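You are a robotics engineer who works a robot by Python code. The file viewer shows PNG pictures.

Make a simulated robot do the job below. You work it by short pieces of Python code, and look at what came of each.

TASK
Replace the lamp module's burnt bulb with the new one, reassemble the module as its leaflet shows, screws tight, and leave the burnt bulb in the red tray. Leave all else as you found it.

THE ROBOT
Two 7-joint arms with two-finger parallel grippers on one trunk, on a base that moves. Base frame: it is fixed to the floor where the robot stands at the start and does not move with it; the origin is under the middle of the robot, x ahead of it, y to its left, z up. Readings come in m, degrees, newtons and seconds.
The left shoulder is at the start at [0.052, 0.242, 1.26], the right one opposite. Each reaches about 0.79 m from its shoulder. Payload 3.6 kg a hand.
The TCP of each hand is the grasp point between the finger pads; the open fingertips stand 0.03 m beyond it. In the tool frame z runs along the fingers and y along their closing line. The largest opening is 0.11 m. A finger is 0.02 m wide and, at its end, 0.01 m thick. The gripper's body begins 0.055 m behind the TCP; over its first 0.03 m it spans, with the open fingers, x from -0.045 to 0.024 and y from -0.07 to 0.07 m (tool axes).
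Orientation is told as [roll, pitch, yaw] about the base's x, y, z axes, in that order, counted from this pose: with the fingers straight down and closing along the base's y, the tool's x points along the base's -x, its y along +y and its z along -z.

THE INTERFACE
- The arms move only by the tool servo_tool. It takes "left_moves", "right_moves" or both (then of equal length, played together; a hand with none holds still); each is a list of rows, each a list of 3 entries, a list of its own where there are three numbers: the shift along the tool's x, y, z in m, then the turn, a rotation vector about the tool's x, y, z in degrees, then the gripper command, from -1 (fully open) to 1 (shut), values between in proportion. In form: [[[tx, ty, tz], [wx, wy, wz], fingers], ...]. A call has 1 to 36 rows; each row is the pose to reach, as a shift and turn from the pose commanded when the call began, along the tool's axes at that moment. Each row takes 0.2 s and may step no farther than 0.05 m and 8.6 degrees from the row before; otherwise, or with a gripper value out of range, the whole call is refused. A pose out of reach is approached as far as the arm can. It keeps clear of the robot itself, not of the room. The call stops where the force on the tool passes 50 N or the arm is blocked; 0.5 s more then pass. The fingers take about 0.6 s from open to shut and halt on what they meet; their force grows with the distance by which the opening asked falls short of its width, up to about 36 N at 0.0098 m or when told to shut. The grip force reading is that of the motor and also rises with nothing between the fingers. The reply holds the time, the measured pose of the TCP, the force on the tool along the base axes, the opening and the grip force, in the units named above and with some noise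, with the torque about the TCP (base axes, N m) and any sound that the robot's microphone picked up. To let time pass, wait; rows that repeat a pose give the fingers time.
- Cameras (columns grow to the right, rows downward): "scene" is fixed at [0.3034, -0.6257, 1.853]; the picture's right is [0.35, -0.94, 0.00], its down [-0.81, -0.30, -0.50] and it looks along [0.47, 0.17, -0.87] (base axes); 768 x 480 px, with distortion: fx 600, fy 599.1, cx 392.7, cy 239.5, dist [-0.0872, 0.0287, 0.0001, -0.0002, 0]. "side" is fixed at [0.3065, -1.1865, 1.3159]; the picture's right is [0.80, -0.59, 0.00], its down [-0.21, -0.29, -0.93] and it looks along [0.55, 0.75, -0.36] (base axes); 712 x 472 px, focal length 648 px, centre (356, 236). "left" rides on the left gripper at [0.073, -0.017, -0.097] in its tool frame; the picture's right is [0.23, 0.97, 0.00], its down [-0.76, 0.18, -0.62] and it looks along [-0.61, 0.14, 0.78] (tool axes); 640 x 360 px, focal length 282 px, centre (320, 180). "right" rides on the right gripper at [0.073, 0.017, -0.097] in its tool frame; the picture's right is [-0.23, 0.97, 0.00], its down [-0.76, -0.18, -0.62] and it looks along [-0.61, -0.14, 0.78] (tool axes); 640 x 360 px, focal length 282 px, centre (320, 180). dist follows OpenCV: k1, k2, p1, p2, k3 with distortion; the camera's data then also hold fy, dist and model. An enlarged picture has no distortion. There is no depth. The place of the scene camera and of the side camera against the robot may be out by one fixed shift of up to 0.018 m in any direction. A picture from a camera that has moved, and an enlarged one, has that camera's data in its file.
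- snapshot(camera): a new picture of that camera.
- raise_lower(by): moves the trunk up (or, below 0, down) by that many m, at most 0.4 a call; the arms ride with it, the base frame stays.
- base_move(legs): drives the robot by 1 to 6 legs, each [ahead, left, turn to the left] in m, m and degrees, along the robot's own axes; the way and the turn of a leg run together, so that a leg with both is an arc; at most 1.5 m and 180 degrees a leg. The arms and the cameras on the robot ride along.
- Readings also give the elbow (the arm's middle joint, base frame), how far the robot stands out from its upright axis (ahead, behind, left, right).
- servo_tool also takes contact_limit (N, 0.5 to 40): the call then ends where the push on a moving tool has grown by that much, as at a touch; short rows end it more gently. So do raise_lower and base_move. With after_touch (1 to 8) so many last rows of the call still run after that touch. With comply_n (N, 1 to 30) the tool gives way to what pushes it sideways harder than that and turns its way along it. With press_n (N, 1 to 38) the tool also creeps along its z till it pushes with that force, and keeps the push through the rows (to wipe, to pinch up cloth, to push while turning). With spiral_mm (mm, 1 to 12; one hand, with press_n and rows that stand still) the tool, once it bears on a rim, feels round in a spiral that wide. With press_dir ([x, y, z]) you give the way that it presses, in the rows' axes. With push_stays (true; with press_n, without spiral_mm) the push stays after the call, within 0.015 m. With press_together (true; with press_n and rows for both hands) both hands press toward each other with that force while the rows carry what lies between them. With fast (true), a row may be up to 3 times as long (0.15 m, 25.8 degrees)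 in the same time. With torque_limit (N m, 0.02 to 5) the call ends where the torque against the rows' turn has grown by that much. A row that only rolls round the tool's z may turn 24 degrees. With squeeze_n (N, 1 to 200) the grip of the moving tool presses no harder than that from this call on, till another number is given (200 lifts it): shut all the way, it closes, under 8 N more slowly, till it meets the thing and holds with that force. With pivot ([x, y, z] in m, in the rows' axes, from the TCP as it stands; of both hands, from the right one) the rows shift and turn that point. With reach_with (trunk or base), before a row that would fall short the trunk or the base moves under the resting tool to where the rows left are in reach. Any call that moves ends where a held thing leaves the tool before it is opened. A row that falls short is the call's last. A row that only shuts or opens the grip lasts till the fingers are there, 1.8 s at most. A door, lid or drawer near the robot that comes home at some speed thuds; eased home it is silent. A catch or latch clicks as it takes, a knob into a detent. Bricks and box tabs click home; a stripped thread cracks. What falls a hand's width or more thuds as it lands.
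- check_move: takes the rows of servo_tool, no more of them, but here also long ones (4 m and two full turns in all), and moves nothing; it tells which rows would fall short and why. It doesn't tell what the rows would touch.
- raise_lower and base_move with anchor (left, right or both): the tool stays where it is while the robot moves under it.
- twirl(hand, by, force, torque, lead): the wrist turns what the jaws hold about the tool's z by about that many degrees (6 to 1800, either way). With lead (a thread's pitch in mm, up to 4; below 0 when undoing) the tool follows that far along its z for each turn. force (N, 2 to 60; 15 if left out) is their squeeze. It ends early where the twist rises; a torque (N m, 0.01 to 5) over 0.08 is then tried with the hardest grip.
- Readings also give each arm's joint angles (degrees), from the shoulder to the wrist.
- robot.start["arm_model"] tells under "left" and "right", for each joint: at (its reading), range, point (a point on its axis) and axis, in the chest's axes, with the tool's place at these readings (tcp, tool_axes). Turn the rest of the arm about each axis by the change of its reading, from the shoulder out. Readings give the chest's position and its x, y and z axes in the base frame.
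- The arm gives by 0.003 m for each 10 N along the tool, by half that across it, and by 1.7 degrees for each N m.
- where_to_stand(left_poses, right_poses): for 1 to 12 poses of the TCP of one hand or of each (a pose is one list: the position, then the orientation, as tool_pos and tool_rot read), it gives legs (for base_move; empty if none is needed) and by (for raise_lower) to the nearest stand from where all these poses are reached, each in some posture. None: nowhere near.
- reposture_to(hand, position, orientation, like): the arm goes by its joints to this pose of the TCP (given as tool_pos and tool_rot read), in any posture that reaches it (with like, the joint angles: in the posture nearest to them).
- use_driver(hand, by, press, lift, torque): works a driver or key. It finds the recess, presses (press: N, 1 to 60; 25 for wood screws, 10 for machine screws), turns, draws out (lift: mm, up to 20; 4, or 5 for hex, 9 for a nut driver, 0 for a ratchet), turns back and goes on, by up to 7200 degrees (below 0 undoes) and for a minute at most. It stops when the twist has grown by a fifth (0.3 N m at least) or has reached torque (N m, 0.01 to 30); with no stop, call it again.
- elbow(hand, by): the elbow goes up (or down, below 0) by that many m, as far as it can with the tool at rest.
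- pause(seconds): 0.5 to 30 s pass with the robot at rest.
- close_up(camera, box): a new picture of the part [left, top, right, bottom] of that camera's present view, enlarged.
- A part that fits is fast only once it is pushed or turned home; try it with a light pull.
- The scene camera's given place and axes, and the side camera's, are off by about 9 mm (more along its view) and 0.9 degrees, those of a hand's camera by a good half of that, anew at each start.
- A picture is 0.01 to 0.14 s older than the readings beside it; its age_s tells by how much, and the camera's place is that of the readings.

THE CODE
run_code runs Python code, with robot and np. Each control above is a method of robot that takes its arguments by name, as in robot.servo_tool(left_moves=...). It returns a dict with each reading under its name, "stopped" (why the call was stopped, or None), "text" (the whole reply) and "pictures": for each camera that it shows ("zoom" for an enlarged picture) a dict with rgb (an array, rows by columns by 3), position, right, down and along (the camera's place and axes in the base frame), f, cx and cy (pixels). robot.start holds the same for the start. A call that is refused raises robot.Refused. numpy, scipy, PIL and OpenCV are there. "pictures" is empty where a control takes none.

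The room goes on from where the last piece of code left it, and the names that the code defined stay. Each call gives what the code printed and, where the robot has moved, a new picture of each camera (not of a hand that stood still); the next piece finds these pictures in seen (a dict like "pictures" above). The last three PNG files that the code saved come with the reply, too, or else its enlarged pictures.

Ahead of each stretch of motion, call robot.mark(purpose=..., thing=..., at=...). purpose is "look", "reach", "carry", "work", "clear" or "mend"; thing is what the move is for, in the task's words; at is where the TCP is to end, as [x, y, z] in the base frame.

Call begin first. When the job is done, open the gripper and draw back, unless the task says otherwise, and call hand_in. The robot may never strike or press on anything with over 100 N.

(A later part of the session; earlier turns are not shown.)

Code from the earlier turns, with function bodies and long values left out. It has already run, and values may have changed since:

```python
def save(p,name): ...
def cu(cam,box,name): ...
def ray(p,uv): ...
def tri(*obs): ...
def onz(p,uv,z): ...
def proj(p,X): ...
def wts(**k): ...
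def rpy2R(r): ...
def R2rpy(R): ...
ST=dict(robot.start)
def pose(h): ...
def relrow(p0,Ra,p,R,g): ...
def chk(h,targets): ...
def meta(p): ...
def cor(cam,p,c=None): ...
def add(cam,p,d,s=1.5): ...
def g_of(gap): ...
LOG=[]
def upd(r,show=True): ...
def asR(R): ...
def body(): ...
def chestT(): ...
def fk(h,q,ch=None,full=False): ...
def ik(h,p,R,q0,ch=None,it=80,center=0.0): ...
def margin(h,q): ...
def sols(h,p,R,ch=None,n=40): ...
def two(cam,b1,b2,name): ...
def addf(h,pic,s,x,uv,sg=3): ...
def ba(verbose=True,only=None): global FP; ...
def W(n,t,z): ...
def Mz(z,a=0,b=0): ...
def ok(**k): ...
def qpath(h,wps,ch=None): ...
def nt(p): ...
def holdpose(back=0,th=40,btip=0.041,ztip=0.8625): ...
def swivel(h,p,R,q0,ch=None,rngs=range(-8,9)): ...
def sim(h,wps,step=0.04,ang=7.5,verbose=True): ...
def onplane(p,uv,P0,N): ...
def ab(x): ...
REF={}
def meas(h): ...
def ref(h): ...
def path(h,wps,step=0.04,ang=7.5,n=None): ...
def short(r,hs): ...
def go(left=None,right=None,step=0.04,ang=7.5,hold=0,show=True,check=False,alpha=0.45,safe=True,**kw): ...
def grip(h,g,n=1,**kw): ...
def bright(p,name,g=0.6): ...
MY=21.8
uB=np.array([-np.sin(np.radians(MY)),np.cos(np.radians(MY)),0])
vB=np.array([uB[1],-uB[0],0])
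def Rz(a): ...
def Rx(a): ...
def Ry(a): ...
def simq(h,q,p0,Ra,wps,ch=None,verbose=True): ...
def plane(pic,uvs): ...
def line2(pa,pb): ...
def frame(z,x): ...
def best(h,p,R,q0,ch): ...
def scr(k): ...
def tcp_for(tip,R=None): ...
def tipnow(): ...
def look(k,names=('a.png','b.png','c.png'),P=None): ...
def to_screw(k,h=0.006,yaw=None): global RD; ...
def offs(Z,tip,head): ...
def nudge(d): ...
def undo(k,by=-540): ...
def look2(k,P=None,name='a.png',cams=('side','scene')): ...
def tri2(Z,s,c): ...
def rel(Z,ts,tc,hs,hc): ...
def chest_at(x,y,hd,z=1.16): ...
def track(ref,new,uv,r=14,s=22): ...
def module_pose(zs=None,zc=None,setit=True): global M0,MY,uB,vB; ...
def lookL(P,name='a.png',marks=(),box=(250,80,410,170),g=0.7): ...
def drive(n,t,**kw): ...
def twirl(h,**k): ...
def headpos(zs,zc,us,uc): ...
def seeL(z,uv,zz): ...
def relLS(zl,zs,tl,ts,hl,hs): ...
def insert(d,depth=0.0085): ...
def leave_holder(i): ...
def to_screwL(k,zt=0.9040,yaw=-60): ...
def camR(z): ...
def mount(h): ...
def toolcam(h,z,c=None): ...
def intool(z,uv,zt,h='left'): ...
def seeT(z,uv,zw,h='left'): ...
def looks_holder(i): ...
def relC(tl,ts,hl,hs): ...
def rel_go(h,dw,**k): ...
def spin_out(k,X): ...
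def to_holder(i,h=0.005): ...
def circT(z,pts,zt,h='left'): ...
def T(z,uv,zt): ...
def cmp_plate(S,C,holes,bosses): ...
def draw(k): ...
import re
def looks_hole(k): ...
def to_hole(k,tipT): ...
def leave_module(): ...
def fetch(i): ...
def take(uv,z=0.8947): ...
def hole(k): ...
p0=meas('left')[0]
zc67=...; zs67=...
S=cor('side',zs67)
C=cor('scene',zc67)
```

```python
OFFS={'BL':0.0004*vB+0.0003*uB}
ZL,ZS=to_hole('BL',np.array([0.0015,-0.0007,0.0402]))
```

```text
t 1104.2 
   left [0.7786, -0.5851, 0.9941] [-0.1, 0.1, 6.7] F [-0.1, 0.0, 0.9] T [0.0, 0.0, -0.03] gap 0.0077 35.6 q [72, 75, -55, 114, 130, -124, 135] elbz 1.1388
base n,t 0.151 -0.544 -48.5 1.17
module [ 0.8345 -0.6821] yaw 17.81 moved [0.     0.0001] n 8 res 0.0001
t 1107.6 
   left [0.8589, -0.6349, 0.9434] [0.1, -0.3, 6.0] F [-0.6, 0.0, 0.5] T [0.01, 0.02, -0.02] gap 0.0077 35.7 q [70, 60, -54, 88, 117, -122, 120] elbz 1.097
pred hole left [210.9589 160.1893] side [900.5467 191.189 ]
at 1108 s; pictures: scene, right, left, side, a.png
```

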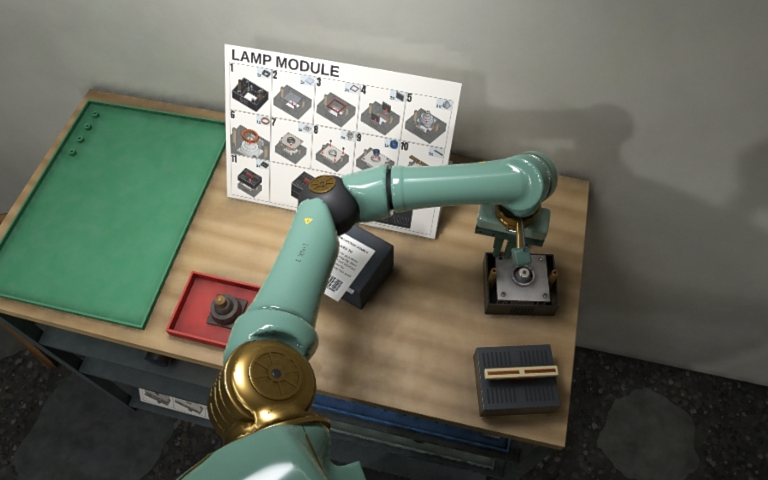

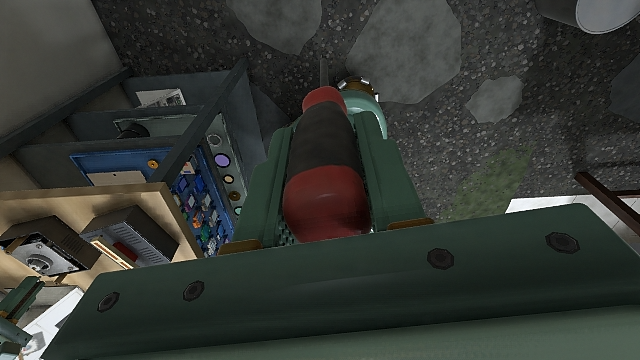

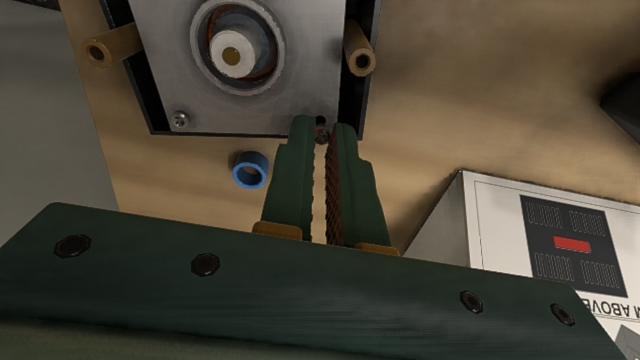

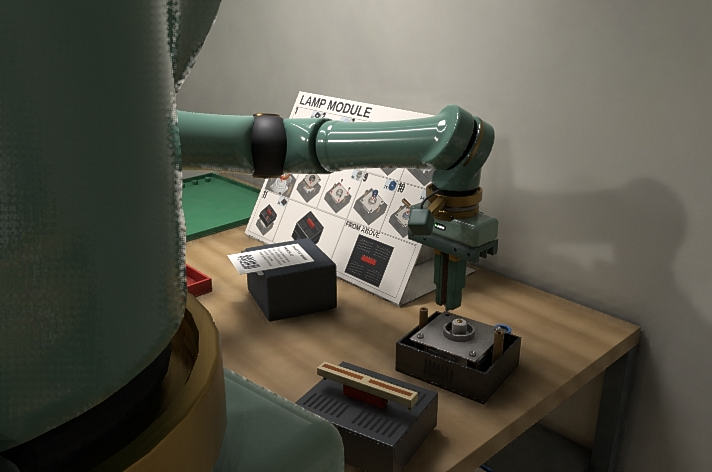

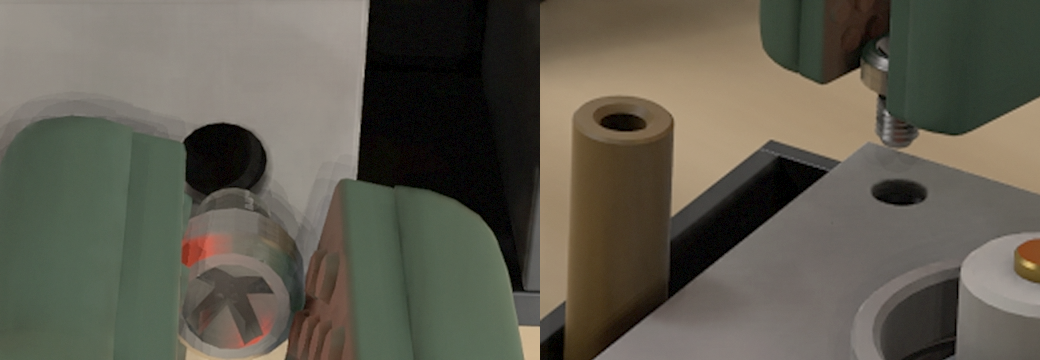

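```python
d=relC((235,210),(897.5,141),(222,160),(898.5,192))
insert(d,depth=0.0058)
ZL,ZS=looks_hole('BL')
```

```text
tip-hole [0.0003 0.001  0.006 ] [0.0003, 0.0003] [0.0002, 0.0002] hole [ 0.8579 -0.6355  0.8986]
t 1110.1 STOP: stopped in row 9 (left hand): the force on the tool changed by as much as was asked; the commanded pose now li
   left [0.8595, -0.6362, 0.9337] [0.1, -0.2, 6.0] F [-1.0, -1.1, 0.1] T [0.02, -0.03, 0.03] gap 0.0077 35.8 q [69, 59, -54, 88, 116, -121, 119] elbz 1.0923
went [ 0.0006 -0.0013 -0.0097] in by 0.0037
pred hole left [216.9018 243.9776] side [900.5467 191.189 ]
at 1110 s; pictures: scene, left, side, a.png
```

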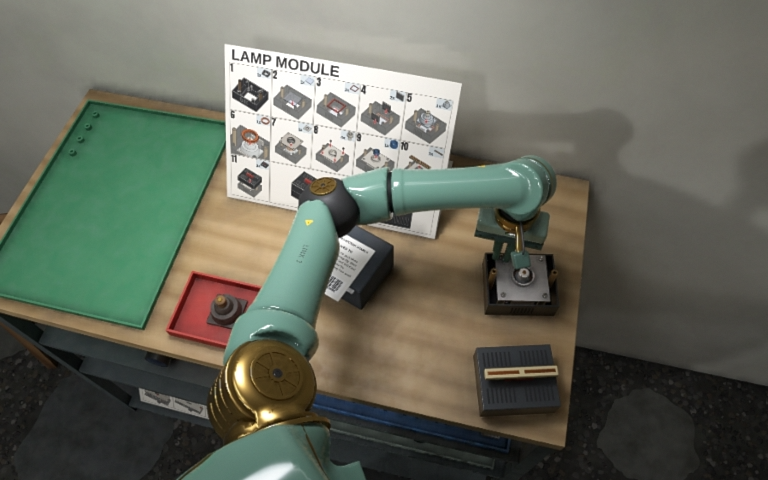

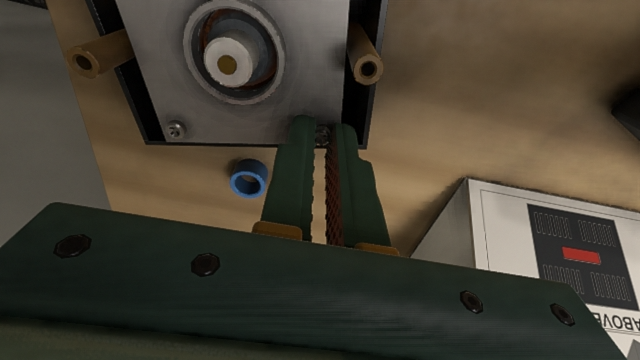

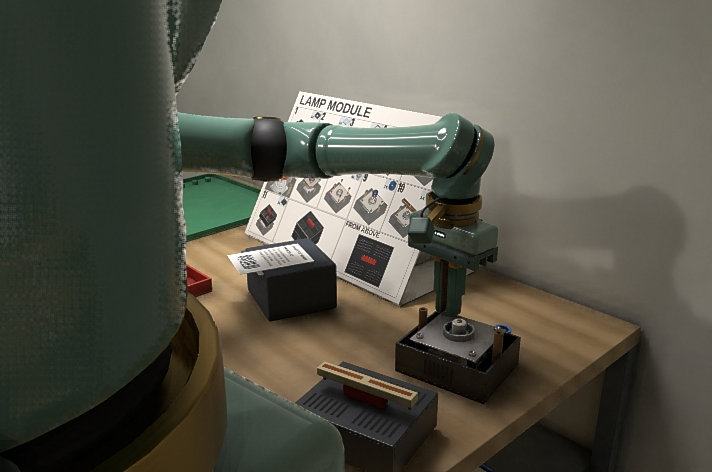

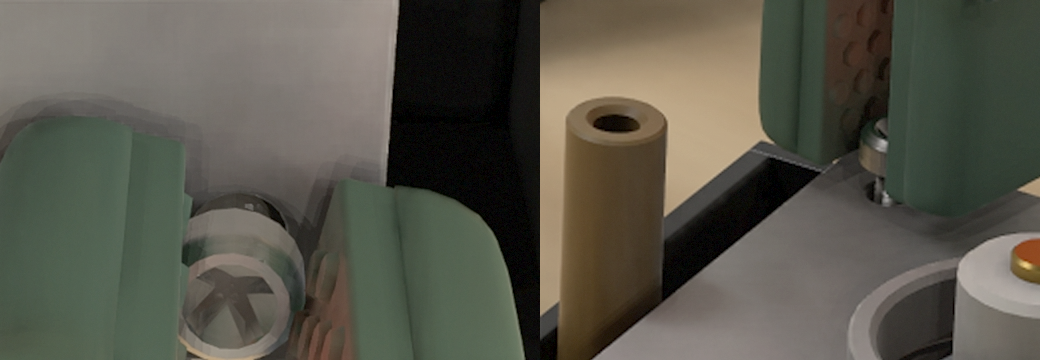

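```python
p0=meas('left')[0]
robot.mark(purpose='work',thing='screw BL (run it in)',at=list(p0))
r=twirl('left',by=1000,lead=0.8)
print(meas('left')[0]-p0)
```

```text
t 1155.0 
   left [0.8577, -0.6357, 0.9339] [-0.1, 0.2, 85.2] F [0.9, -0.3, -0.3] T [-0.02, 0.0, -0.01] gap 0.0156 0.0 q [61, 56, -42, 89, 115, -129, -158] elbz 1.0694
  > fingers rolled: 1000.0
  > strokes: 6
[-0.0018  0.0005  0.0002]
at 1155 s; pictures: scene, left, side
```

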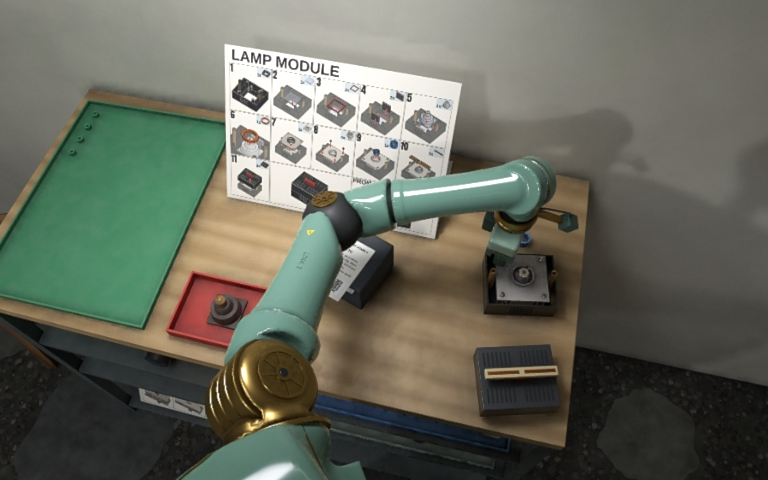

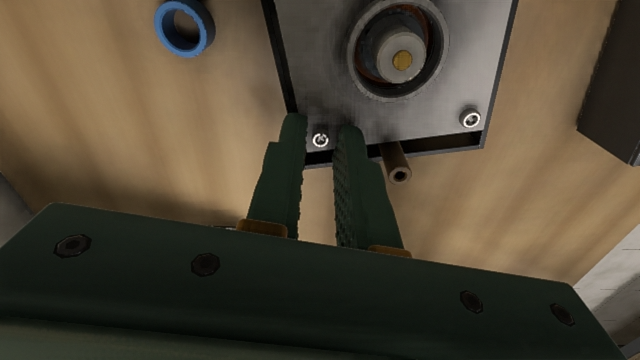

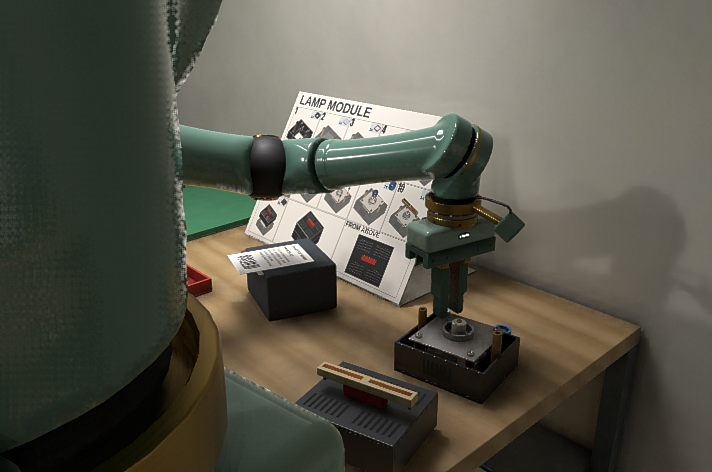

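```python
def gv(t,k):
    m=re.search(re.escape(k)+r': (\[.*?\]|[-\d.]+)',t);return m.group(1) if m else None
for e in LOG:
    t=e if isinstance(e,str) else (e.get('text') if isinstance(e,dict) else str(e))
    tt=gv(t,'time')
    if tt and (float(tt)<125 or 345<float(tt)<372):
        print(tt,'L',gv(t,'left_tool_pos'),gv(t,'left_tool_rot'),gv(t,'left_finger_gap'),gv(t,'left_joint angles'),'elb',gv(t,'left_elbow'))
        print('     R',gv(t,'right_tool_pos'),gv(t,'right_tool_rot'),gv(t,'right_finger_gap'),gv(t,'right_joint angles'),'base',gv(t,'robot x, y, heading'),gv(t,'chest position'))
```

```text
0.1039 [121.6, 4.0, -118.6, 89.8, 99.7, -16.5, 17.6] elb [0.6485, -0.2521, 1.125]
     R [0.8348, -0.6849, 0.94] [-0.5, 0.0, 111.8] 0.0249 [109.6, 41.1, -81.1, 94.9, 136.9, -124.9, -7.4] base [0.2506, -0.5351, 6.0] [0.351, -0.5245, 1.0615]
80.1 L [0.8115, -0.6252, 0.8803] [0.1, -49.5, -68.1] 0.1039 [121.6, 4.0, -118.7, 89.8, 99.7, -16.5, 17.6] elb [0.6485, -0.2521, 1.125]
     R [0.8328, -0.6844, 0.9638] [-0.5, -0.1, 111.8] 0.0249 [113.3, 40.5, -82.0, 93.6, 141.0, -127.1, -6.3] base [0.2506, -0.5351, 6.0] [0.351, -0.5245, 1.0615]
82.0 L [0.8115, -0.6252, 0.8803] [0.1, -49.5, -68.1] 0.1039 [121.6, 4.0, -118.6, 89.8, 99.7, -16.5, 17.6] elb [0.6485, -0.2521, 1.125]
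     R [0.9325, -0.6662, 0.8973] [-0.1, 0.3, 111.8] 0.0249 [103.5, 24.6, -77.1, 61.1, 124.2, -122.7, -27.6] base [0.2506, -0.5351, 6.0] [0.351, -0.5245, 1.0615]
83.7 L [0.8115, -0.6251, 0.8803] [0.1, -49.5, -68.1] 0.1039 [121.6, 4.0, -118.6, 89.8, 99.7, -16.5, 17.6] elb [0.6485, -0.2521, 1.125]
     R [0.9358, -0.6647, 0.8875] [-0.1, 0.2, 111.8] 0.0249 [102.4, 24.3, -76.8, 60.5, 122.6, -121.6, -28.7] base [0.2506, -0.5351, 6.0] [0.351, -0.5245, 1.0614]
84.3 L [0.8113, -0.6256, 0.8807] [0.1, -49.5, -68.1] 0.1098 [121.6, 3.9, -118.6, 89.8, 99.9, -16.6, 17.6] elb [0.6485, -0.2521, 1.125]
     R [0.9358, -0.6665, 0.8873] [-0.1, 0.2, 111.8] 0.0397 [102.4, 24.2, -76.8, 60.1, 122.6, -121.6, -28.9] base [0.2506, -0.5351, 6.0] [0.351, -0.5245, 1.0615]
86.2 L [0.8029, -0.6056, 0.9947] [0.1, -49.5, -68.1] 0.1098 [127.8, 11.5, -106.9, 93.5, 115.9, -32.2, 12.7] elb [0.6271, -0.2113, 1.1738]
     R [0.9009, -0.708, 0.9993] [0.0, -0.1, 99.5] 0.0397 [115.9, 33.2, -82.8, 69.4, 142.1, -132.3, -7.6] base [0.2506, -0.5351, 6.0] [0.3482, -0.5239, 1.0688]
89.8 L [0.5958, -0.4192, 0.9292] [-0.2, 0.0, -84.4] 0.0498 [145.9, 22.5, -115.3, 132.5, 135.1, -72.2, 24.5] elb [0.5595, -0.1617, 1.2462]
     R [0.7378, -0.6838, 1.1314] [45.1, -0.2, 6.4] 0.0548 [108.6, 58.0, -54.4, 103.8, 163.5, -107.8, 93.3] base [0.2506, -0.5351, 6.0] [0.3474, -0.524, 1.0707]
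91.2 L [0.5963, -0.4208, 0.8816] [0.2, 0.2, -84.7] 0.0498 [139.8, 19.5, -119.6, 133.5, 122.8, -67.3, 28.8] elb [0.5845, -0.1749, 1.2202]
     R [0.7378, -0.6839, 1.1314] [45.1, -0.2, 6.4] 0.0548 [108.6, 58.0, -54.5, 103.8, 163.6, -107.8, 93.2] base [0.2506, -0.5351, 6.0] [0.3473, -0.524, 1.0707]
92.9 L [0.5947, -0.4207, 0.8816] [0.1, 0.0, -84.8] 0.0267 [139.8, 19.8, -119.5, 133.5, 123.0, -67.4, 28.6] elb [0.5854, -0.1701, 1.2221]
     R [0.7377, -0.6839, 1.1314] [45.1, -0.2, 6.4] 0.0548 [108.6, 58.0, -54.5, 103.8, 163.6, -107.8, 93.2] base [0.2505, -0.5351, 6.0] [0.3472, -0.5241, 1.0707]
99.1 L [0.694, -0.4665, 1.0722] [0.1, 41.2, 96.4] 0.0266 [93.5, 24.4, -42.9, 113.6, 134.8, -111.6, -145.9] elb [0.6149, -0.1432, 1.0194]
     R [0.738, -0.6844, 1.1307] [45.1, -0.2, 6.4] 0.0548 [109.4, 57.9, -54.4, 103.6, 164.1, -108.2, 93.7] base [0.2506, -0.5352, 6.0] [0.3491, -0.5237, 1.0666]
101.0 L [0.6942, -0.4662, 1.0723] [0.1, 41.2, 96.6] 0.0266 [93.5, 24.4, -43.0, 113.6, 134.8, -111.6, -145.8] elb [0.6155, -0.1384, 1.0186]
     R [0.7063, -0.5478, 1.127] [45.2, 0.6, 6.4] 0.0548 [112.5, 40.4, -58.5, 109.7, 147.0, -92.3, 105.5] base [0.2506, -0.5352, 6.0] [0.3493, -0.5235, 1.0666]
102.4 L [0.6942, -0.4662, 1.0723] [0.1, 41.2, 96.6] 0.0266 [93.5, 24.4, -43.0, 113.6, 134.8, -111.6, -145.8] elb [0.6155, -0.1384, 1.0186]
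     R [0.6998, -0.5136, 1.0916] [45.2, 0.7, 6.5] 0.0548 [108.7, 36.4, -60.8, 112.9, 137.8, -86.2, 106.6] base [0.2506, -0.5351, 6.0] [0.3493, -0.5234, 1.0666]
103.4 L [0.6941, -0.4664, 1.0722] [0.2, 41.2, 96.6] 0.0266 [93.5, 24.4, -43.0, 113.5, 134.8, -111.6, -145.8] elb [0.6155, -0.1384, 1.0186]
     R [0.7012, -0.5122, 1.0904] [45.3, 0.2, 6.5] 0.0289 [108.6, 36.5, -60.7, 113.1, 137.4, -86.1, 106.4] base [0.2506, -0.5351, 6.0] [0.3493, -0.5235, 1.0666]
104.0 L [0.694, -0.4667, 1.0725] [-0.1, 41.1, 96.3] 0.0497 [93.6, 24.4, -43.0, 113.6, 134.7, -111.7, -145.8] elb [0.6155, -0.1384, 1.0186]
     R [0.7011, -0.5124, 1.0902] [45.3, 0.3, 6.5] 0.0289 [108.6, 36.6, -60.7, 113.1, 137.5, -86.1, 106.4] base [0.2506, -0.5351, 6.0] [0.3493, -0.5235, 1.0666]
105.2 L [0.6881, -0.4265, 1.1185] [0.0, 41.3, 96.5] 0.0497 [100.2, 29.8, -40.9, 110.8, 145.5, -114.7, -145.9] elb [0.6066, -0.1158, 1.0528]
     R [0.7011, -0.5123, 1.0902] [45.3, 0.3, 6.5] 0.0289 [108.6, 36.6, -60.7, 113.1, 137.5, -86.1, 106.4] base [0.2506, -0.5352, 6.0] [0.3493, -0.5234, 1.0665]
106.8 L [0.6898, -0.4278, 1.1964] [0.3, 41.1, 96.5] 0.0497 [94.8, 28.7, -43.0, 103.8, 144.2, -115.0, -152.2] elb [0.5766, -0.1257, 1.1402]
     R [0.7012, -0.5113, 1.1696] [45.2, 0.5, 6.6] 0.0289 [107.1, 36.3, -68.2, 106.0, 139.8, -82.4, 97.1] base [0.2506, -0.5352, 6.0] [0.3167, -0.5273, 1.1488]
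110.8 L [0.6657, -0.3785, 1.1027] [0.0, 0.4, -170.0] 0.0803 [126.4, 32.1, -92.4, 109.1, 151.7, -114.5, -61.1] elb [0.5445, -0.1186, 1.2639]
     R [0.8154, -0.7301, 1.1239] [0.1, -0.2, 50.1] 0.0289 [116.9, 41.6, -82.8, 84.0, 154.4, -139.6, 54.8] base [0.2506, -0.5351, 6.0] [0.3171, -0.5263, 1.1464]
115.0 L [0.8098, -0.6236, 0.9314] [0.2, -49.5, -68.1] 0.1101 [100.7, 5.7, -107.4, 79.2, 102.6, -27.3, 4.0] elb [0.6173, -0.2473, 1.1386]
     R [0.8154, -0.7299, 1.124] [0.1, -0.2, 50.1] 0.0289 [116.1, 41.6, -82.5, 84.0, 153.7, -139.2, 54.6] base [0.2506, -0.5351, 6.0] [0.3162, -0.5272, 1.15]
117.5 L [0.8119, -0.6267, 0.8826] [0.2, -49.5, -68.2] 0.1101 [95.1, 3.7, -108.7, 74.5, 100.6, -24.2, -0.2] elb [0.6196, -0.2603, 1.1055]
     R [0.8168, -0.7331, 1.0812] [0.1, -0.1, 50.0] 0.0289 [109.5, 43.5, -80.2, 88.0, 146.2, -134.3, 52.1] base [0.2506, -0.5351, 6.0] [0.315, -0.5283, 1.1494]
118.1 L [0.8121, -0.6271, 0.8828] [0.2, -49.5, -68.2] 0.1039 [95.0, 3.7, -108.5, 74.4, 100.8, -24.3, -0.5] elb [0.6202, -0.2569, 1.1043]
     R [0.8169, -0.733, 1.0812] [0.1, -0.1, 50.0] 0.0289 [109.6, 43.5, -80.2, 88.0, 146.2, -134.3, 52.1] base [0.2505, -0.5351, 6.0] [0.3151, -0.5283, 1.1494]
351.0 L [0.8118, -0.6274, 0.8843] [0.2, -49.3, -68.2] 0.1039 [89.9, 3.0, -106.0, 70.6, 101.6, -25.9, -5.0] elb [0.6085, -0.2644, 1.1034]
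     R [0.7877, -0.6645, 1.0733] [0.2, -0.3, -112.7] 0.0289 [96.0, 34.6, -66.2, 93.2, 147.0, -146.7, -124.3] base [0.2506, -0.5351, 6.0] [0.3098, -0.5278, 1.1661]
354.1 L [0.8118, -0.6273, 0.8843] [0.2, -49.3, -68.2] 0.1039 [90.4, 3.2, -106.1, 71.1, 101.4, -25.8, -4.4] elb [0.6104, -0.2636, 1.1014]
     R [0.7693, -0.7828, 1.1356] [-0.1, -0.1, 160.3] 0.0289 [130.0, 53.1, -101.4, 96.1, 153.9, -126.1, -66.4] base [0.2506, -0.5351, 6.0] [0.3101, -0.5295, 1.1643]
354.8 L [0.8115, -0.6268, 0.8838] [0.2, -49.3, -68.2] 0.1102 [90.4, 3.3, -106.2, 71.2, 101.3, -25.8, -4.3] elb [0.6126, -0.2618, 1.1017]
     R [0.7696, -0.7827, 1.1357] [-0.1, -0.1, 160.3] 0.0289 [130.0, 53.1, -101.4, 96.0, 153.9, -126.1, -66.5] base [0.2506, -0.5351, 6.0] [0.3102, -0.5293, 1.1643]
357.7 L [0.7346, -0.5976, 0.9947] [0.1, -0.1, -90.1] 0.0298 [116.9, -12.0, -109.0, 67.6, 141.7, -91.1, 4.4] elb [0.6019, -0.3457, 1.2408]
     R [0.7708, -0.7823, 1.1349] [0.2, -0.2, 159.9] 0.0289 [129.9, 52.9, -101.5, 95.7, 153.9, -126.1, -66.2] base [0.2506, -0.5351, 6.0] [0.3106, -0.5294, 1.1643]
367.4 L [0.7324, -0.5999, 0.9939] [-0.1, -0.5, -90.4] 0.0298 [136.0, 74.7, -129.3, 118.4, 126.7, -98.9, 28.5] elb [0.6949, -0.3103, 1.2173]
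     R [0.2795, -1.1057, 1.1347] [0.1, -0.2, 104.9] 0.0289 [127.8, 53.1, -101.2, 96.0, 151.9, -124.6, -67.2] base [0.1783, -0.5342, -48.6] [0.2199, -0.5826, 1.1743]
369.0 L [0.7891, -0.6635, 0.9393] [0.1, 0.4, -68.5] 0.02 [119.8, 60.3, -124.1, 97.9, 123.4, -86.8, 38.8] elb [0.7221, -0.3939, 1.2123]
     R [0.2796, -1.1059, 1.1347] [0.1, -0.2, 104.9] 0.0289 [128.9, 53.0, -101.4, 95.9, 152.9, -125.4, -66.7] base [0.1782, -0.5342, -48.6] [0.221, -0.5837, 1.1686]
371.1 L [0.7892, -0.6627, 0.9304] [0.0, 0.0, -68.4] 0.0187 [118.4, 60.3, -124.0, 97.9, 121.8, -85.2, 38.5] elb [0.7202, -0.3921, 1.2047]
     R [0.2795, -1.1058, 1.1346] [0.1, -0.2, 104.9] 0.0289 [128.9, 53.0, -101.4, 95.9, 152.9, -125.4, -66.7] base [0.1783, -0.5342, -48.6] [0.2209, -0.5837, 1.1686]
at 1155 s; pictures: none, as the robot has not moved
```

```python
p,R=meas('left');REF['left']=(p,R);y=ST['left_tool_rot'][2]
robot.mark(purpose='clear',thing='screw BL',at=[0.7324,-0.5999,0.998])
w=[(p+[0,0,0.022],None,None),(p+[-0.005,0.002,0.045],rpy2R([0,0,y+33]),g_of(0.03)),(np.array([0.7324,-0.5999,0.998]),rpy2R([0,0,y+168]),g_of(0.08))]
go(left=w,step=0.03,ang=8)
zc68=robot.close_up(camera='scene',box=[485,245,565,310])['pictures']['zoom'];bright(zc68,'c.png',0.6)
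zs68=robot.close_up(camera='side',box=[410,300,515,365])['pictures']['zoom'];bright(zs68,'b.png',0.7)
module_pose();body()
for k in('FL','FR','BR','BL'): print(k,proj(cor('side',zs68),scr(k)),proj(cor('scene',zc68),scr(k)))
```

```text
t 1160.6 
   left [0.7326, -0.5984, 0.9982] [0.1, 0.2, -106.6] F [0.7, -1.4, -0.2] T [0.02, 0.01, 0.01] gap 0.0799 0.0 q [88, 74, -73, 122, 131, -119, 30] elbz 1.1546
module [ 0.8333 -0.6809] yaw 17.15 moved [-0.0012  0.0012] n 6 res 0.0002
base [0.2091, -0.5239, -48.5] chest [0.2481, -0.5679, 1.172] [[0.6534, -0.7393, -0.1626], [0.7493, 0.6623, 0.0], [0.1077, -0.1218, 0.9867]] out [0.574, 0.323, 0.603, 0.544] [-0.284, 0.479]
FL [ 62.1736 252.5704] [217.7716 361.4529]
FR [413.2043 373.4216] [525.6417 373.9319]
BR [588.3104 207.4206] [500.7361 103.2611]
BL [251.0265 101.6538] [203.3022  91.55  ]
at 1161 s; pictures: scene, left, side, c.png, b.png
```

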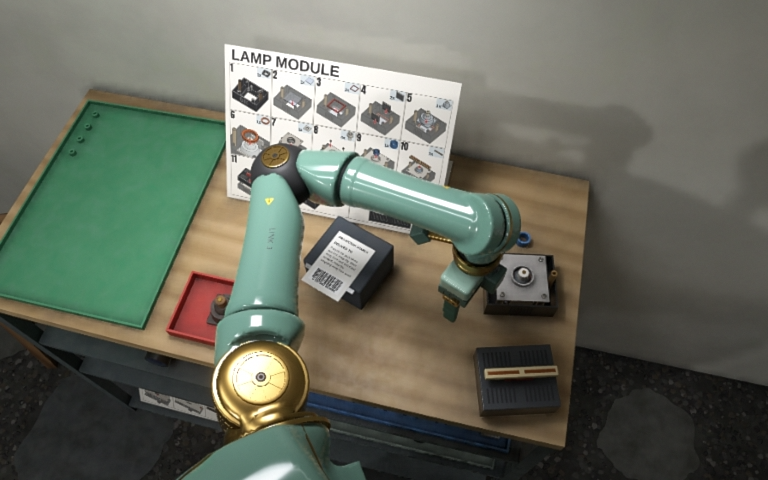

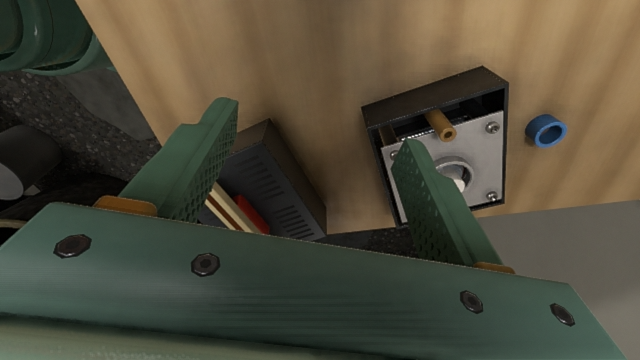

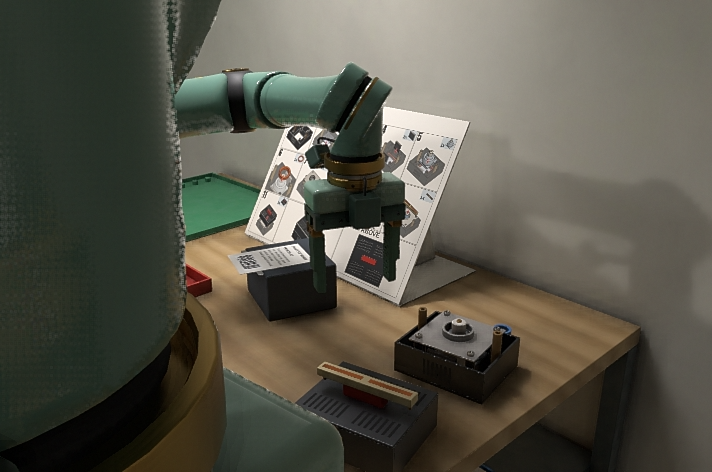

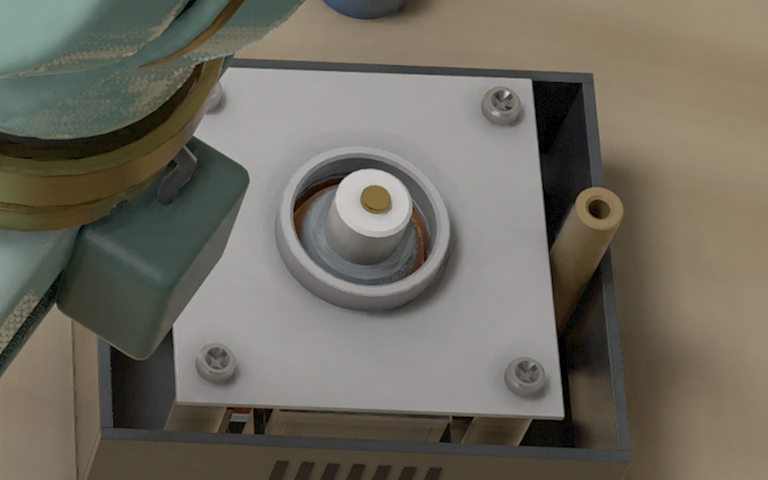

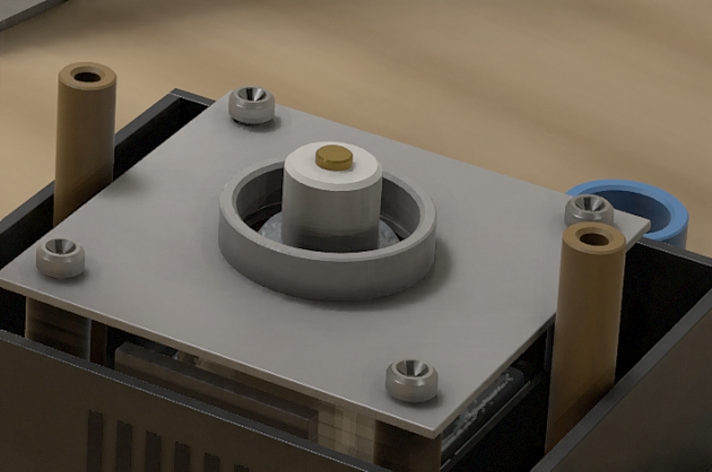

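```python
print(meas('right')[0],ST['right_joint angles'])
robot.mark(purpose='reach',thing='lamp module (to steady it for the driver)',at=list(Mz(0.883,0.0003,0.0625)))
r=upd(robot.elbow(hand='left',by=0.06),False);short(r,['left'])
x,y,h=ST['robot x, y, heading'];d=np.array([0.2506,-0.5351])-[x,y];c,s=np.cos(np.radians(6.0)),np.sin(np.radians(6.0))
legs=[[0,0,float(6.0-h)],[float(c*d[0]+s*d[1]),float(-s*d[0]+c*d[1]),0]];print(legs)
r=upd(robot.base_move(legs=legs,anchor='left'),False);REF.clear();short(r,['left','right']);body()
```

```text
[ 0.3057 -1.0925  1.1358] [128.3, 53.1, -101.1, 95.9, 152.5, -125.2, -66.8]
t 1161.8 
   left [0.7326, -0.5983, 0.9981] [0.1, 0.2, -106.6] F [0.2, -0.9, 0.2] T [0.01, 0.03, -0.03] gap 0.0799 0.1 q [112, 74, -102, 121, 127, -107, 23] elbz 1.1966
[[0, 0, 54.5], [0.04010193986918561, -0.015476576453732266, 0]]
t 1171.3 
   left [0.7323, -0.598, 0.9981] [0.0, 0.0, -106.7] F [-1.1, -0.2, -0.4] T [-0.02, 0.01, -0.03] gap 0.0799 0.1 q [103, -11, -92, 65, 129, -107, -2] elbz 1.1909
   right [0.7722, -0.7769, 1.1355] [0.0, -0.1, 160.4] F [0.2, -0.5, -0.6] T [0.01, -0.01, 0.02] gap 0.0289 36.3 q [127, 53, -100, 96, 151, -124, -67] elbz 1.2677
base [0.2475, -0.5288, 6.7] chest [0.3056, -0.5283, 1.1762] [[0.9807, 0.1168, -0.1568], [-0.1183, 0.993, 0.0], [0.1558, 0.0185, 0.9876]] out [0.574, 0.311, 0.305, 0.545] [-0.29, 0.473]
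at 1171 s; pictures: scene, right, side
```

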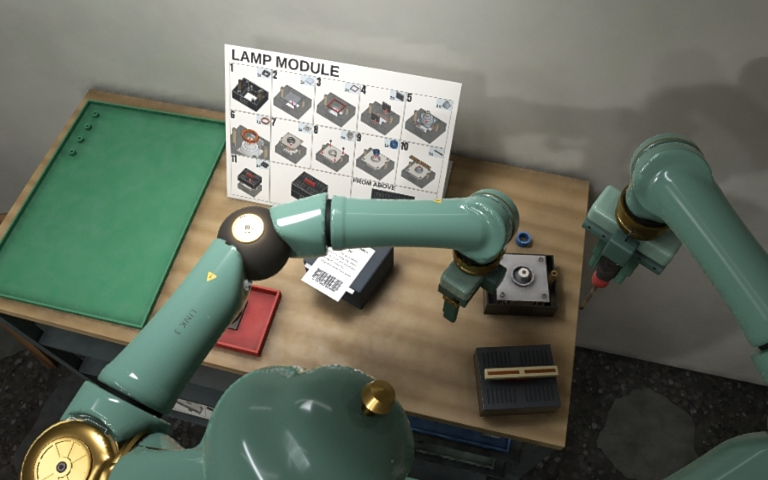

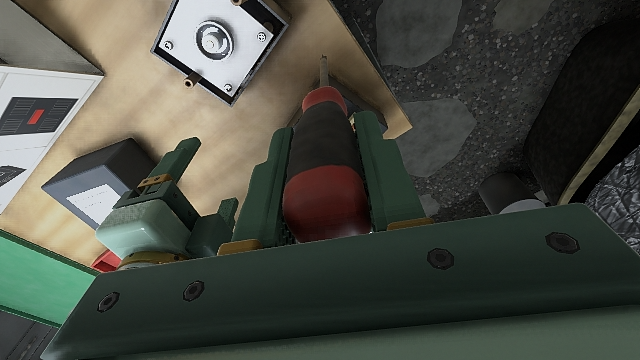

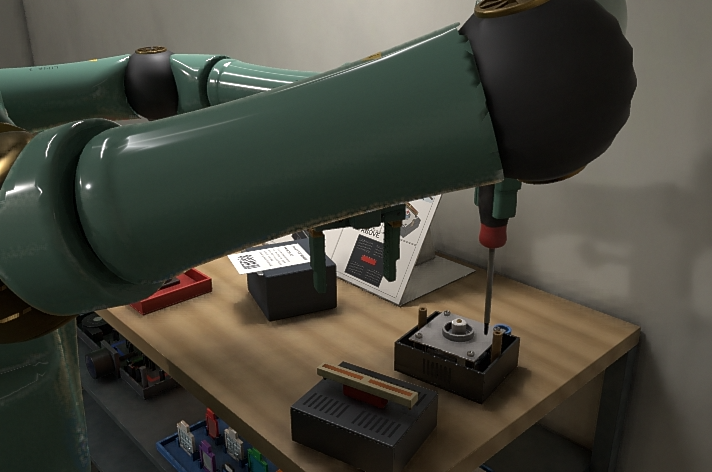

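```python
module_pose()
HP=Mz(0.883,0.0003,0.0625);RHP=rpy2R([0,-49.5,MY-90])
RD=rpy2R([0,0,160])
wl=[(HP+[-0.01,0.012,0.11],RHP,-1.0),(HP+[0,0,0.05],RHP,-1.0)]
wr=[(tcp_for(scr('FR')+[0,0,0.045]),RD,None)]
sim('left',wl);sim('right',wr)
print(go(left=wl,right=wr,check=True))
```

```text
module [ 0.8334 -0.6809] yaw 17.15 moved [0. 0.] n 6 res 0.0002
sim left min elbow [ 0.555 -0.323  1.059] end elbow [ 0.555 -0.323  1.059] margin 14 err 0.0000 q [ 76.   3. -77.  69.  97. -53. -11.]
sim right min elbow [ 0.502 -0.987  1.266] end elbow [ 0.502 -0.987  1.266] margin 14 err 0.0000 q [ 122.   43.  -99.   86.  147. -120.  -69.]
every row is in reach
at 1171 s; pictures: scene, side, 652_zoom.png, 653_zoom.png
```

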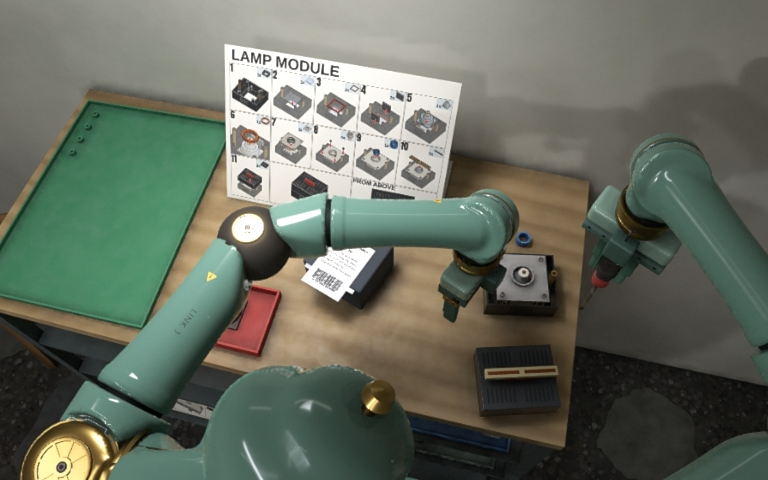

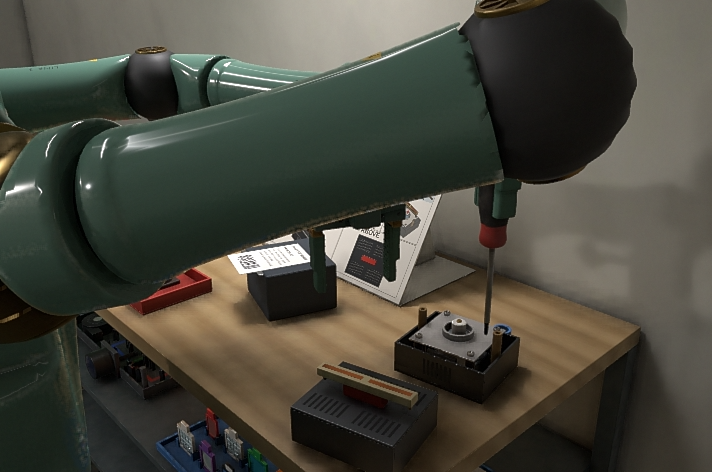

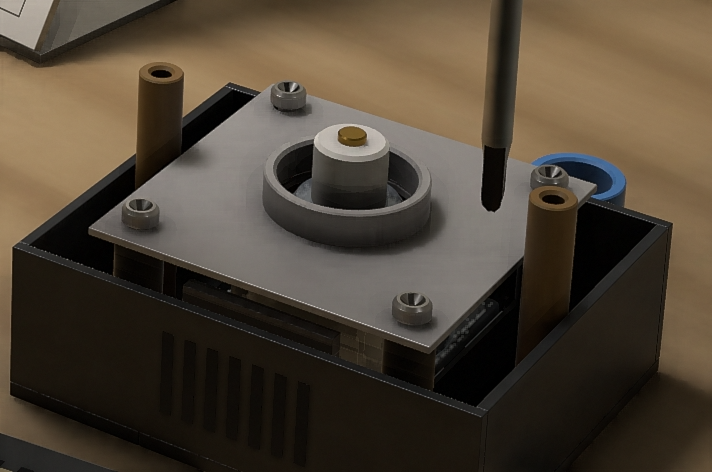

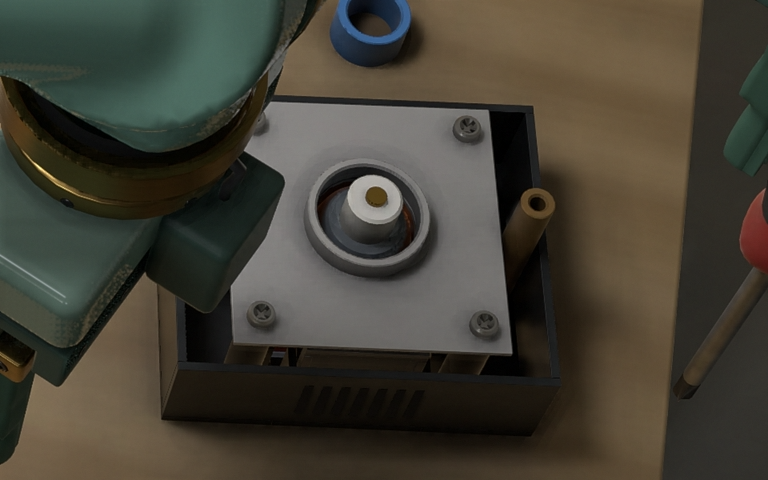

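```python
go(left=wl,right=wr,step=0.025,ang=6)
if ST['left_elbow'][2]<1.11:
    r=upd(robot.elbow(hand='left',by=float(1.14-ST['left_elbow'][2])),False);short(r,['left'])
zl69=robot.close_up(camera='left',box=[100,0,540,248])['pictures']['zoom'];bright(zl69,'a.png',0.7)
zc69=robot.close_up(camera='scene',box=[440,225,600,335])['pictures']['zoom'];bright(zc69,'c.png',0.6)
zs69=robot.close_up(camera='side',box=[360,270,540,400])['pictures']['zoom'];bright(zs69,'b.png',0.7)
```

```text
t 1174.5 
   left [0.8154, -0.6222, 0.9334] [0.4, -49.2, -73.3] F [-0.7, -0.6, -0.1] T [0.01, -0.01, 0.03] gap 0.1076 0.1 q [75, 2, -75, 68, 96, -54, -10] elbz 1.057
   right [0.8102, -0.7253, 1.1218] [0.0, -0.2, 159.8] F [0.1, -0.1, -0.6] T [0.02, 0.01, 0.0] gap 0.0289 36.3 q [121, 42, -99, 86, 147, -120, -68] elbz 1.2664
t 1175.6 
   left [0.8152, -0.6219, 0.9333] [0.5, -49.3, -73.2] F [-0.8, 0.1, 0.9] T [0.01, 0.0, 0.01] gap 0.1076 0.1 q [94, 2, -106, 68, 122, -30, -21] elbz 1.1397
at 1176 s; pictures: scene, right, left, side, a.png, c.png, b.png
```

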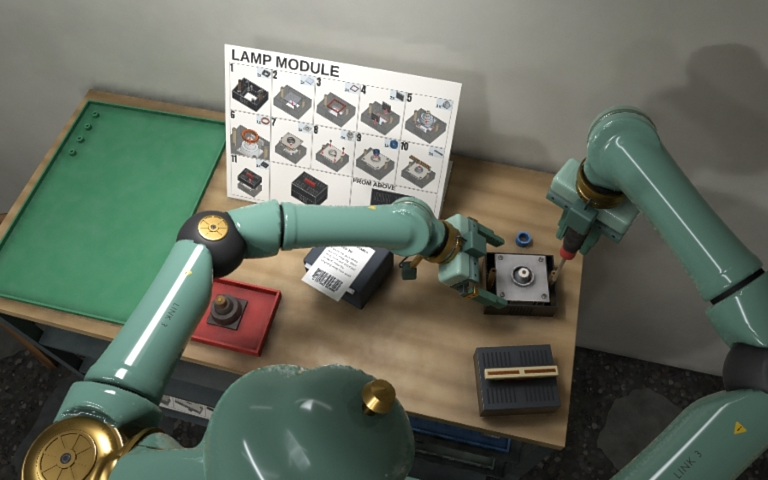

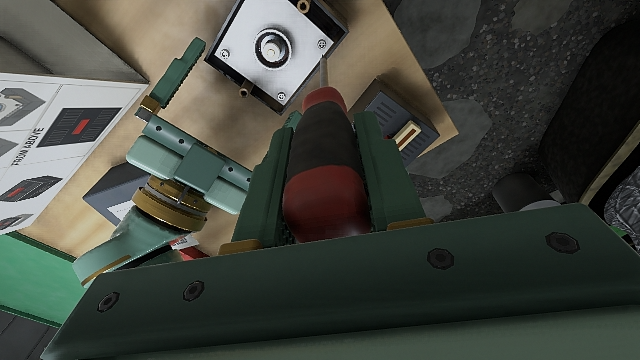

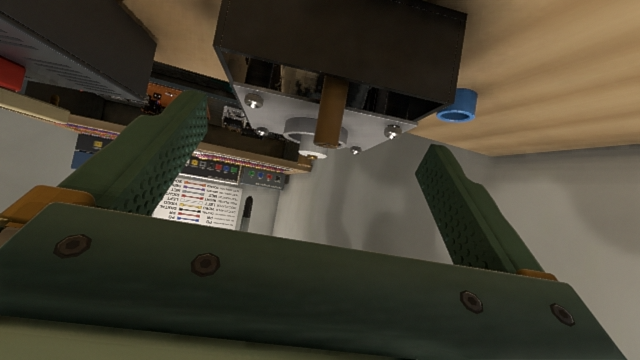

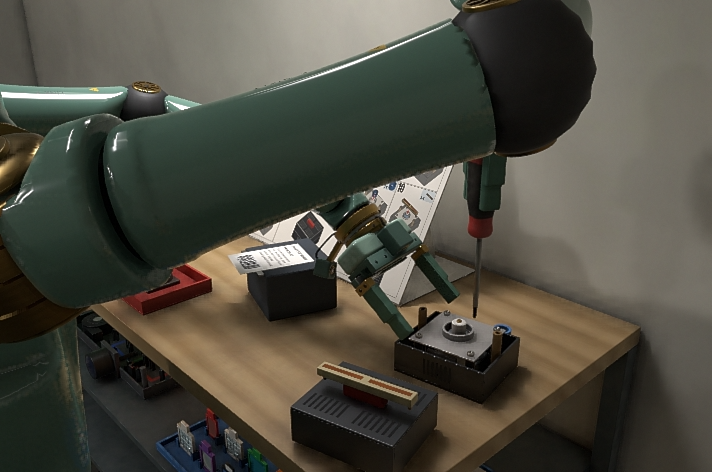

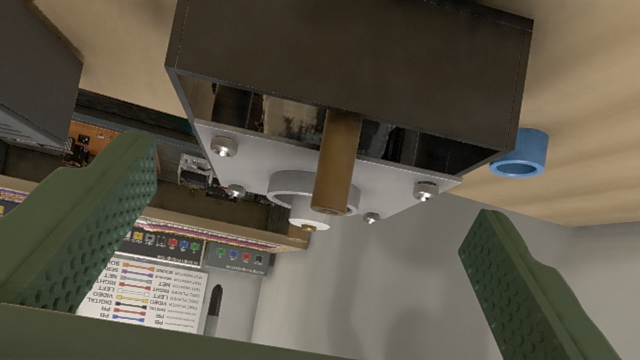

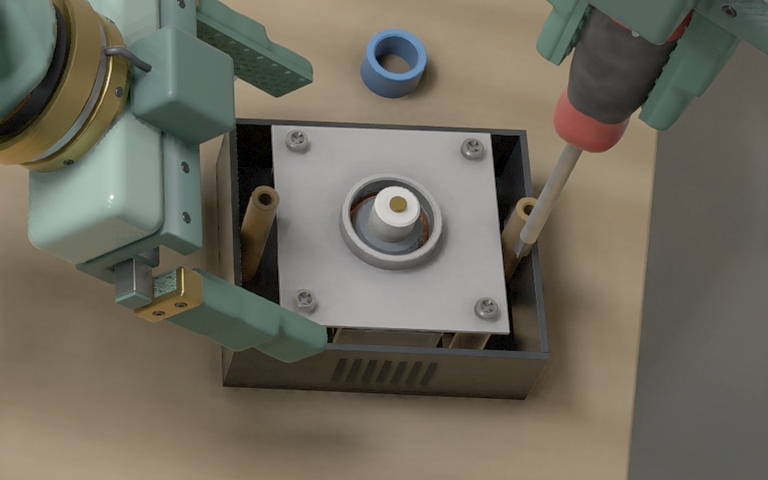

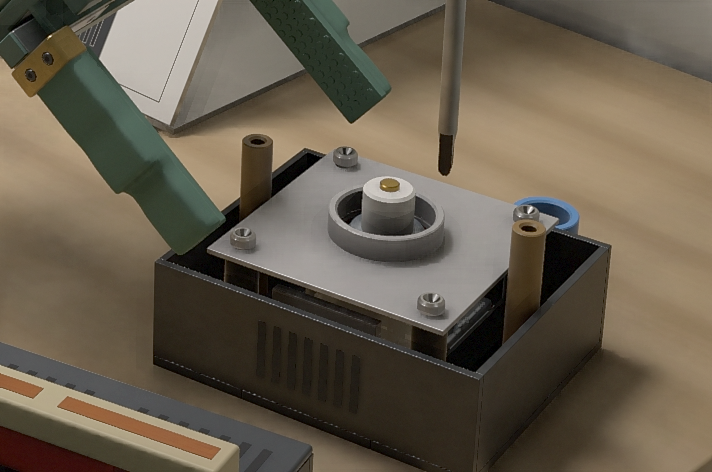

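```python
p,R=meas('left');Lc=cor('left',zl69)
A=onz(Lc,(165,65),0.891);B=onz(Lc,(517,150),0.891);print(ab(A),ab(B),R.T@(A-p),R.T@(B-p))
zc70=robot.close_up(camera='scene',box=[340,215,460,315])['pictures']['zoom'];bright(zc70,'c.png',0.6)
zs70=robot.close_up(camera='side',box=[260,225,380,325])['pictures']['zoom'];bright(zs70,'b.png',0.6)
```

```text
[-0.0518  0.0638  0.891 ] [0.053  0.0629 0.891 ] [ 0.0332 -0.0521  0.0258] [0.033  0.0527 0.0269]
at 1176 s; pictures: c.png, b.png
```

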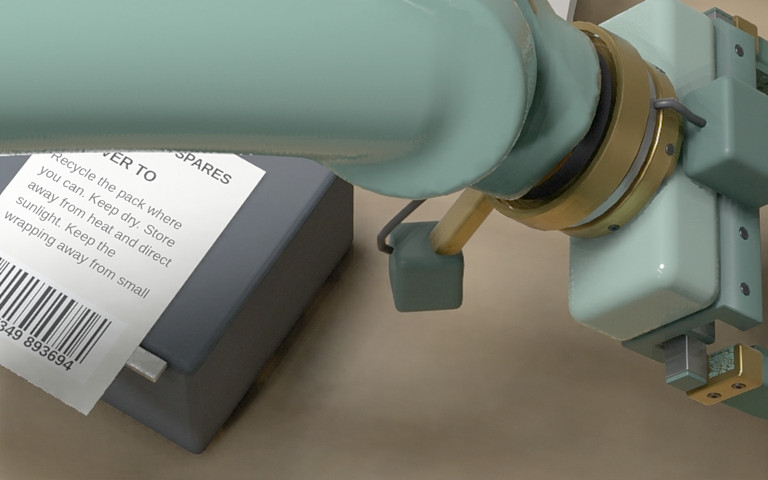

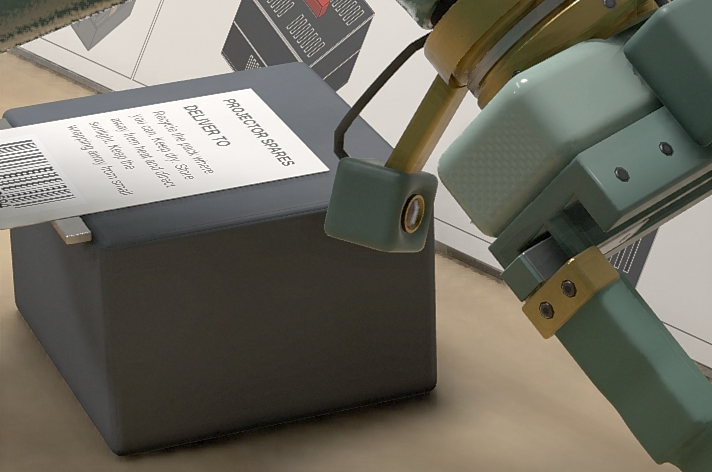

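```python
S=cor('side',zs70);C=cor('scene',zc70)
b1,e1=tri((S,(437,390)),(C,(353,245)));b2,e2=tri((S,(120,455)),(C,(200,453)))
cb,e3=tri((S,(338,140)),(C,(380,245)));cc,e4=tri((S,(325,235)),(C,(395,310)))
u=(b1-b2)[:2];u/=np.linalg.norm(u);nrm=np.array([u[1],-u[0]])
print(b1,b2,cb,cc,e1,e2,e3,e4)
for X in(cb,cc): print('dist from face',(X-b2)[:2]@nrm,'along',(X-b2)[:2]@u,'len',np.linalg.norm(b1-b2))
```

```text
[ 0.8031 -0.4533  0.8508] [ 0.7005 -0.4287  0.851 ] [ 0.7509 -0.481   0.9625] [ 0.7399 -0.4903  0.9384] [0.0009, 0.0009] [0.0, 0.0] [0.0005, 0.0005] [0.0, 0.0]
dist from face 0.039064175874722835 along 0.061298124180118624 len 0.10555544604842053
dist from face 0.050749324455223156 along 0.05278969026740928 len 0.10555544604842053
at 1176 s; pictures: none, as the robot has not moved
```

```python
go(left=[(HP+[0,0,0.04],RHP,-1.0),(HP,RHP,-1.0)],right=[(tcp_for(scr('FR')+[0,0,0.008]),RD,None)],step=0.006,contact_limit=4)
print(meas('left')[0]-HP)
if abs(meas('left')[0][2]-HP[2])<0.003:
    robot.mark(purpose='work',thing='lamp module (hold it still)',at=list(HP))
    grip('left',1.0,2)
module_pose()
Z=look2('FR',scr('FR')+[0,0,0.001])
```

```text
t 1178.2 
   left [0.8153, -0.6219, 0.8811] [0.4, -49.2, -73.3] F [-0.2, 0.3, 0.4] T [0.0, 0.01, -0.01] gap 0.1076 0.1 q [87, 1, -105, 62, 122, -29, -28] elbz 1.1045
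   right [0.8089, -0.7263, 1.0819] [0.0, -0.3, 159.8] F [-0.2, -0.3, -1.6] T [0.0, -0.04, 0.0] gap 0.0289 35.9 q [116, 44, -98, 89, 141, -116, -69] elbz 1.2437
[ 0.0001 -0.0008 -0.0019]
t 1178.9 
   left [0.8151, -0.6222, 0.8816] [-0.1, -49.5, -72.8] F [-1.8, 0.2, 1.4] T [0.15, 0.12, -0.06] gap 0.1037 36.0 q [87, 1, -105, 62, 122, -29, -29] elbz 1.1029
module [ 0.8333 -0.6806] yaw 17.36 moved [-0.      0.0003] n 4 res 0.0003
side tip [212. 168.] head [202. 251.]
scene tip [635. 236.] head [602. 252.]
at 1179 s; pictures: scene, right, left, side, a.png
```

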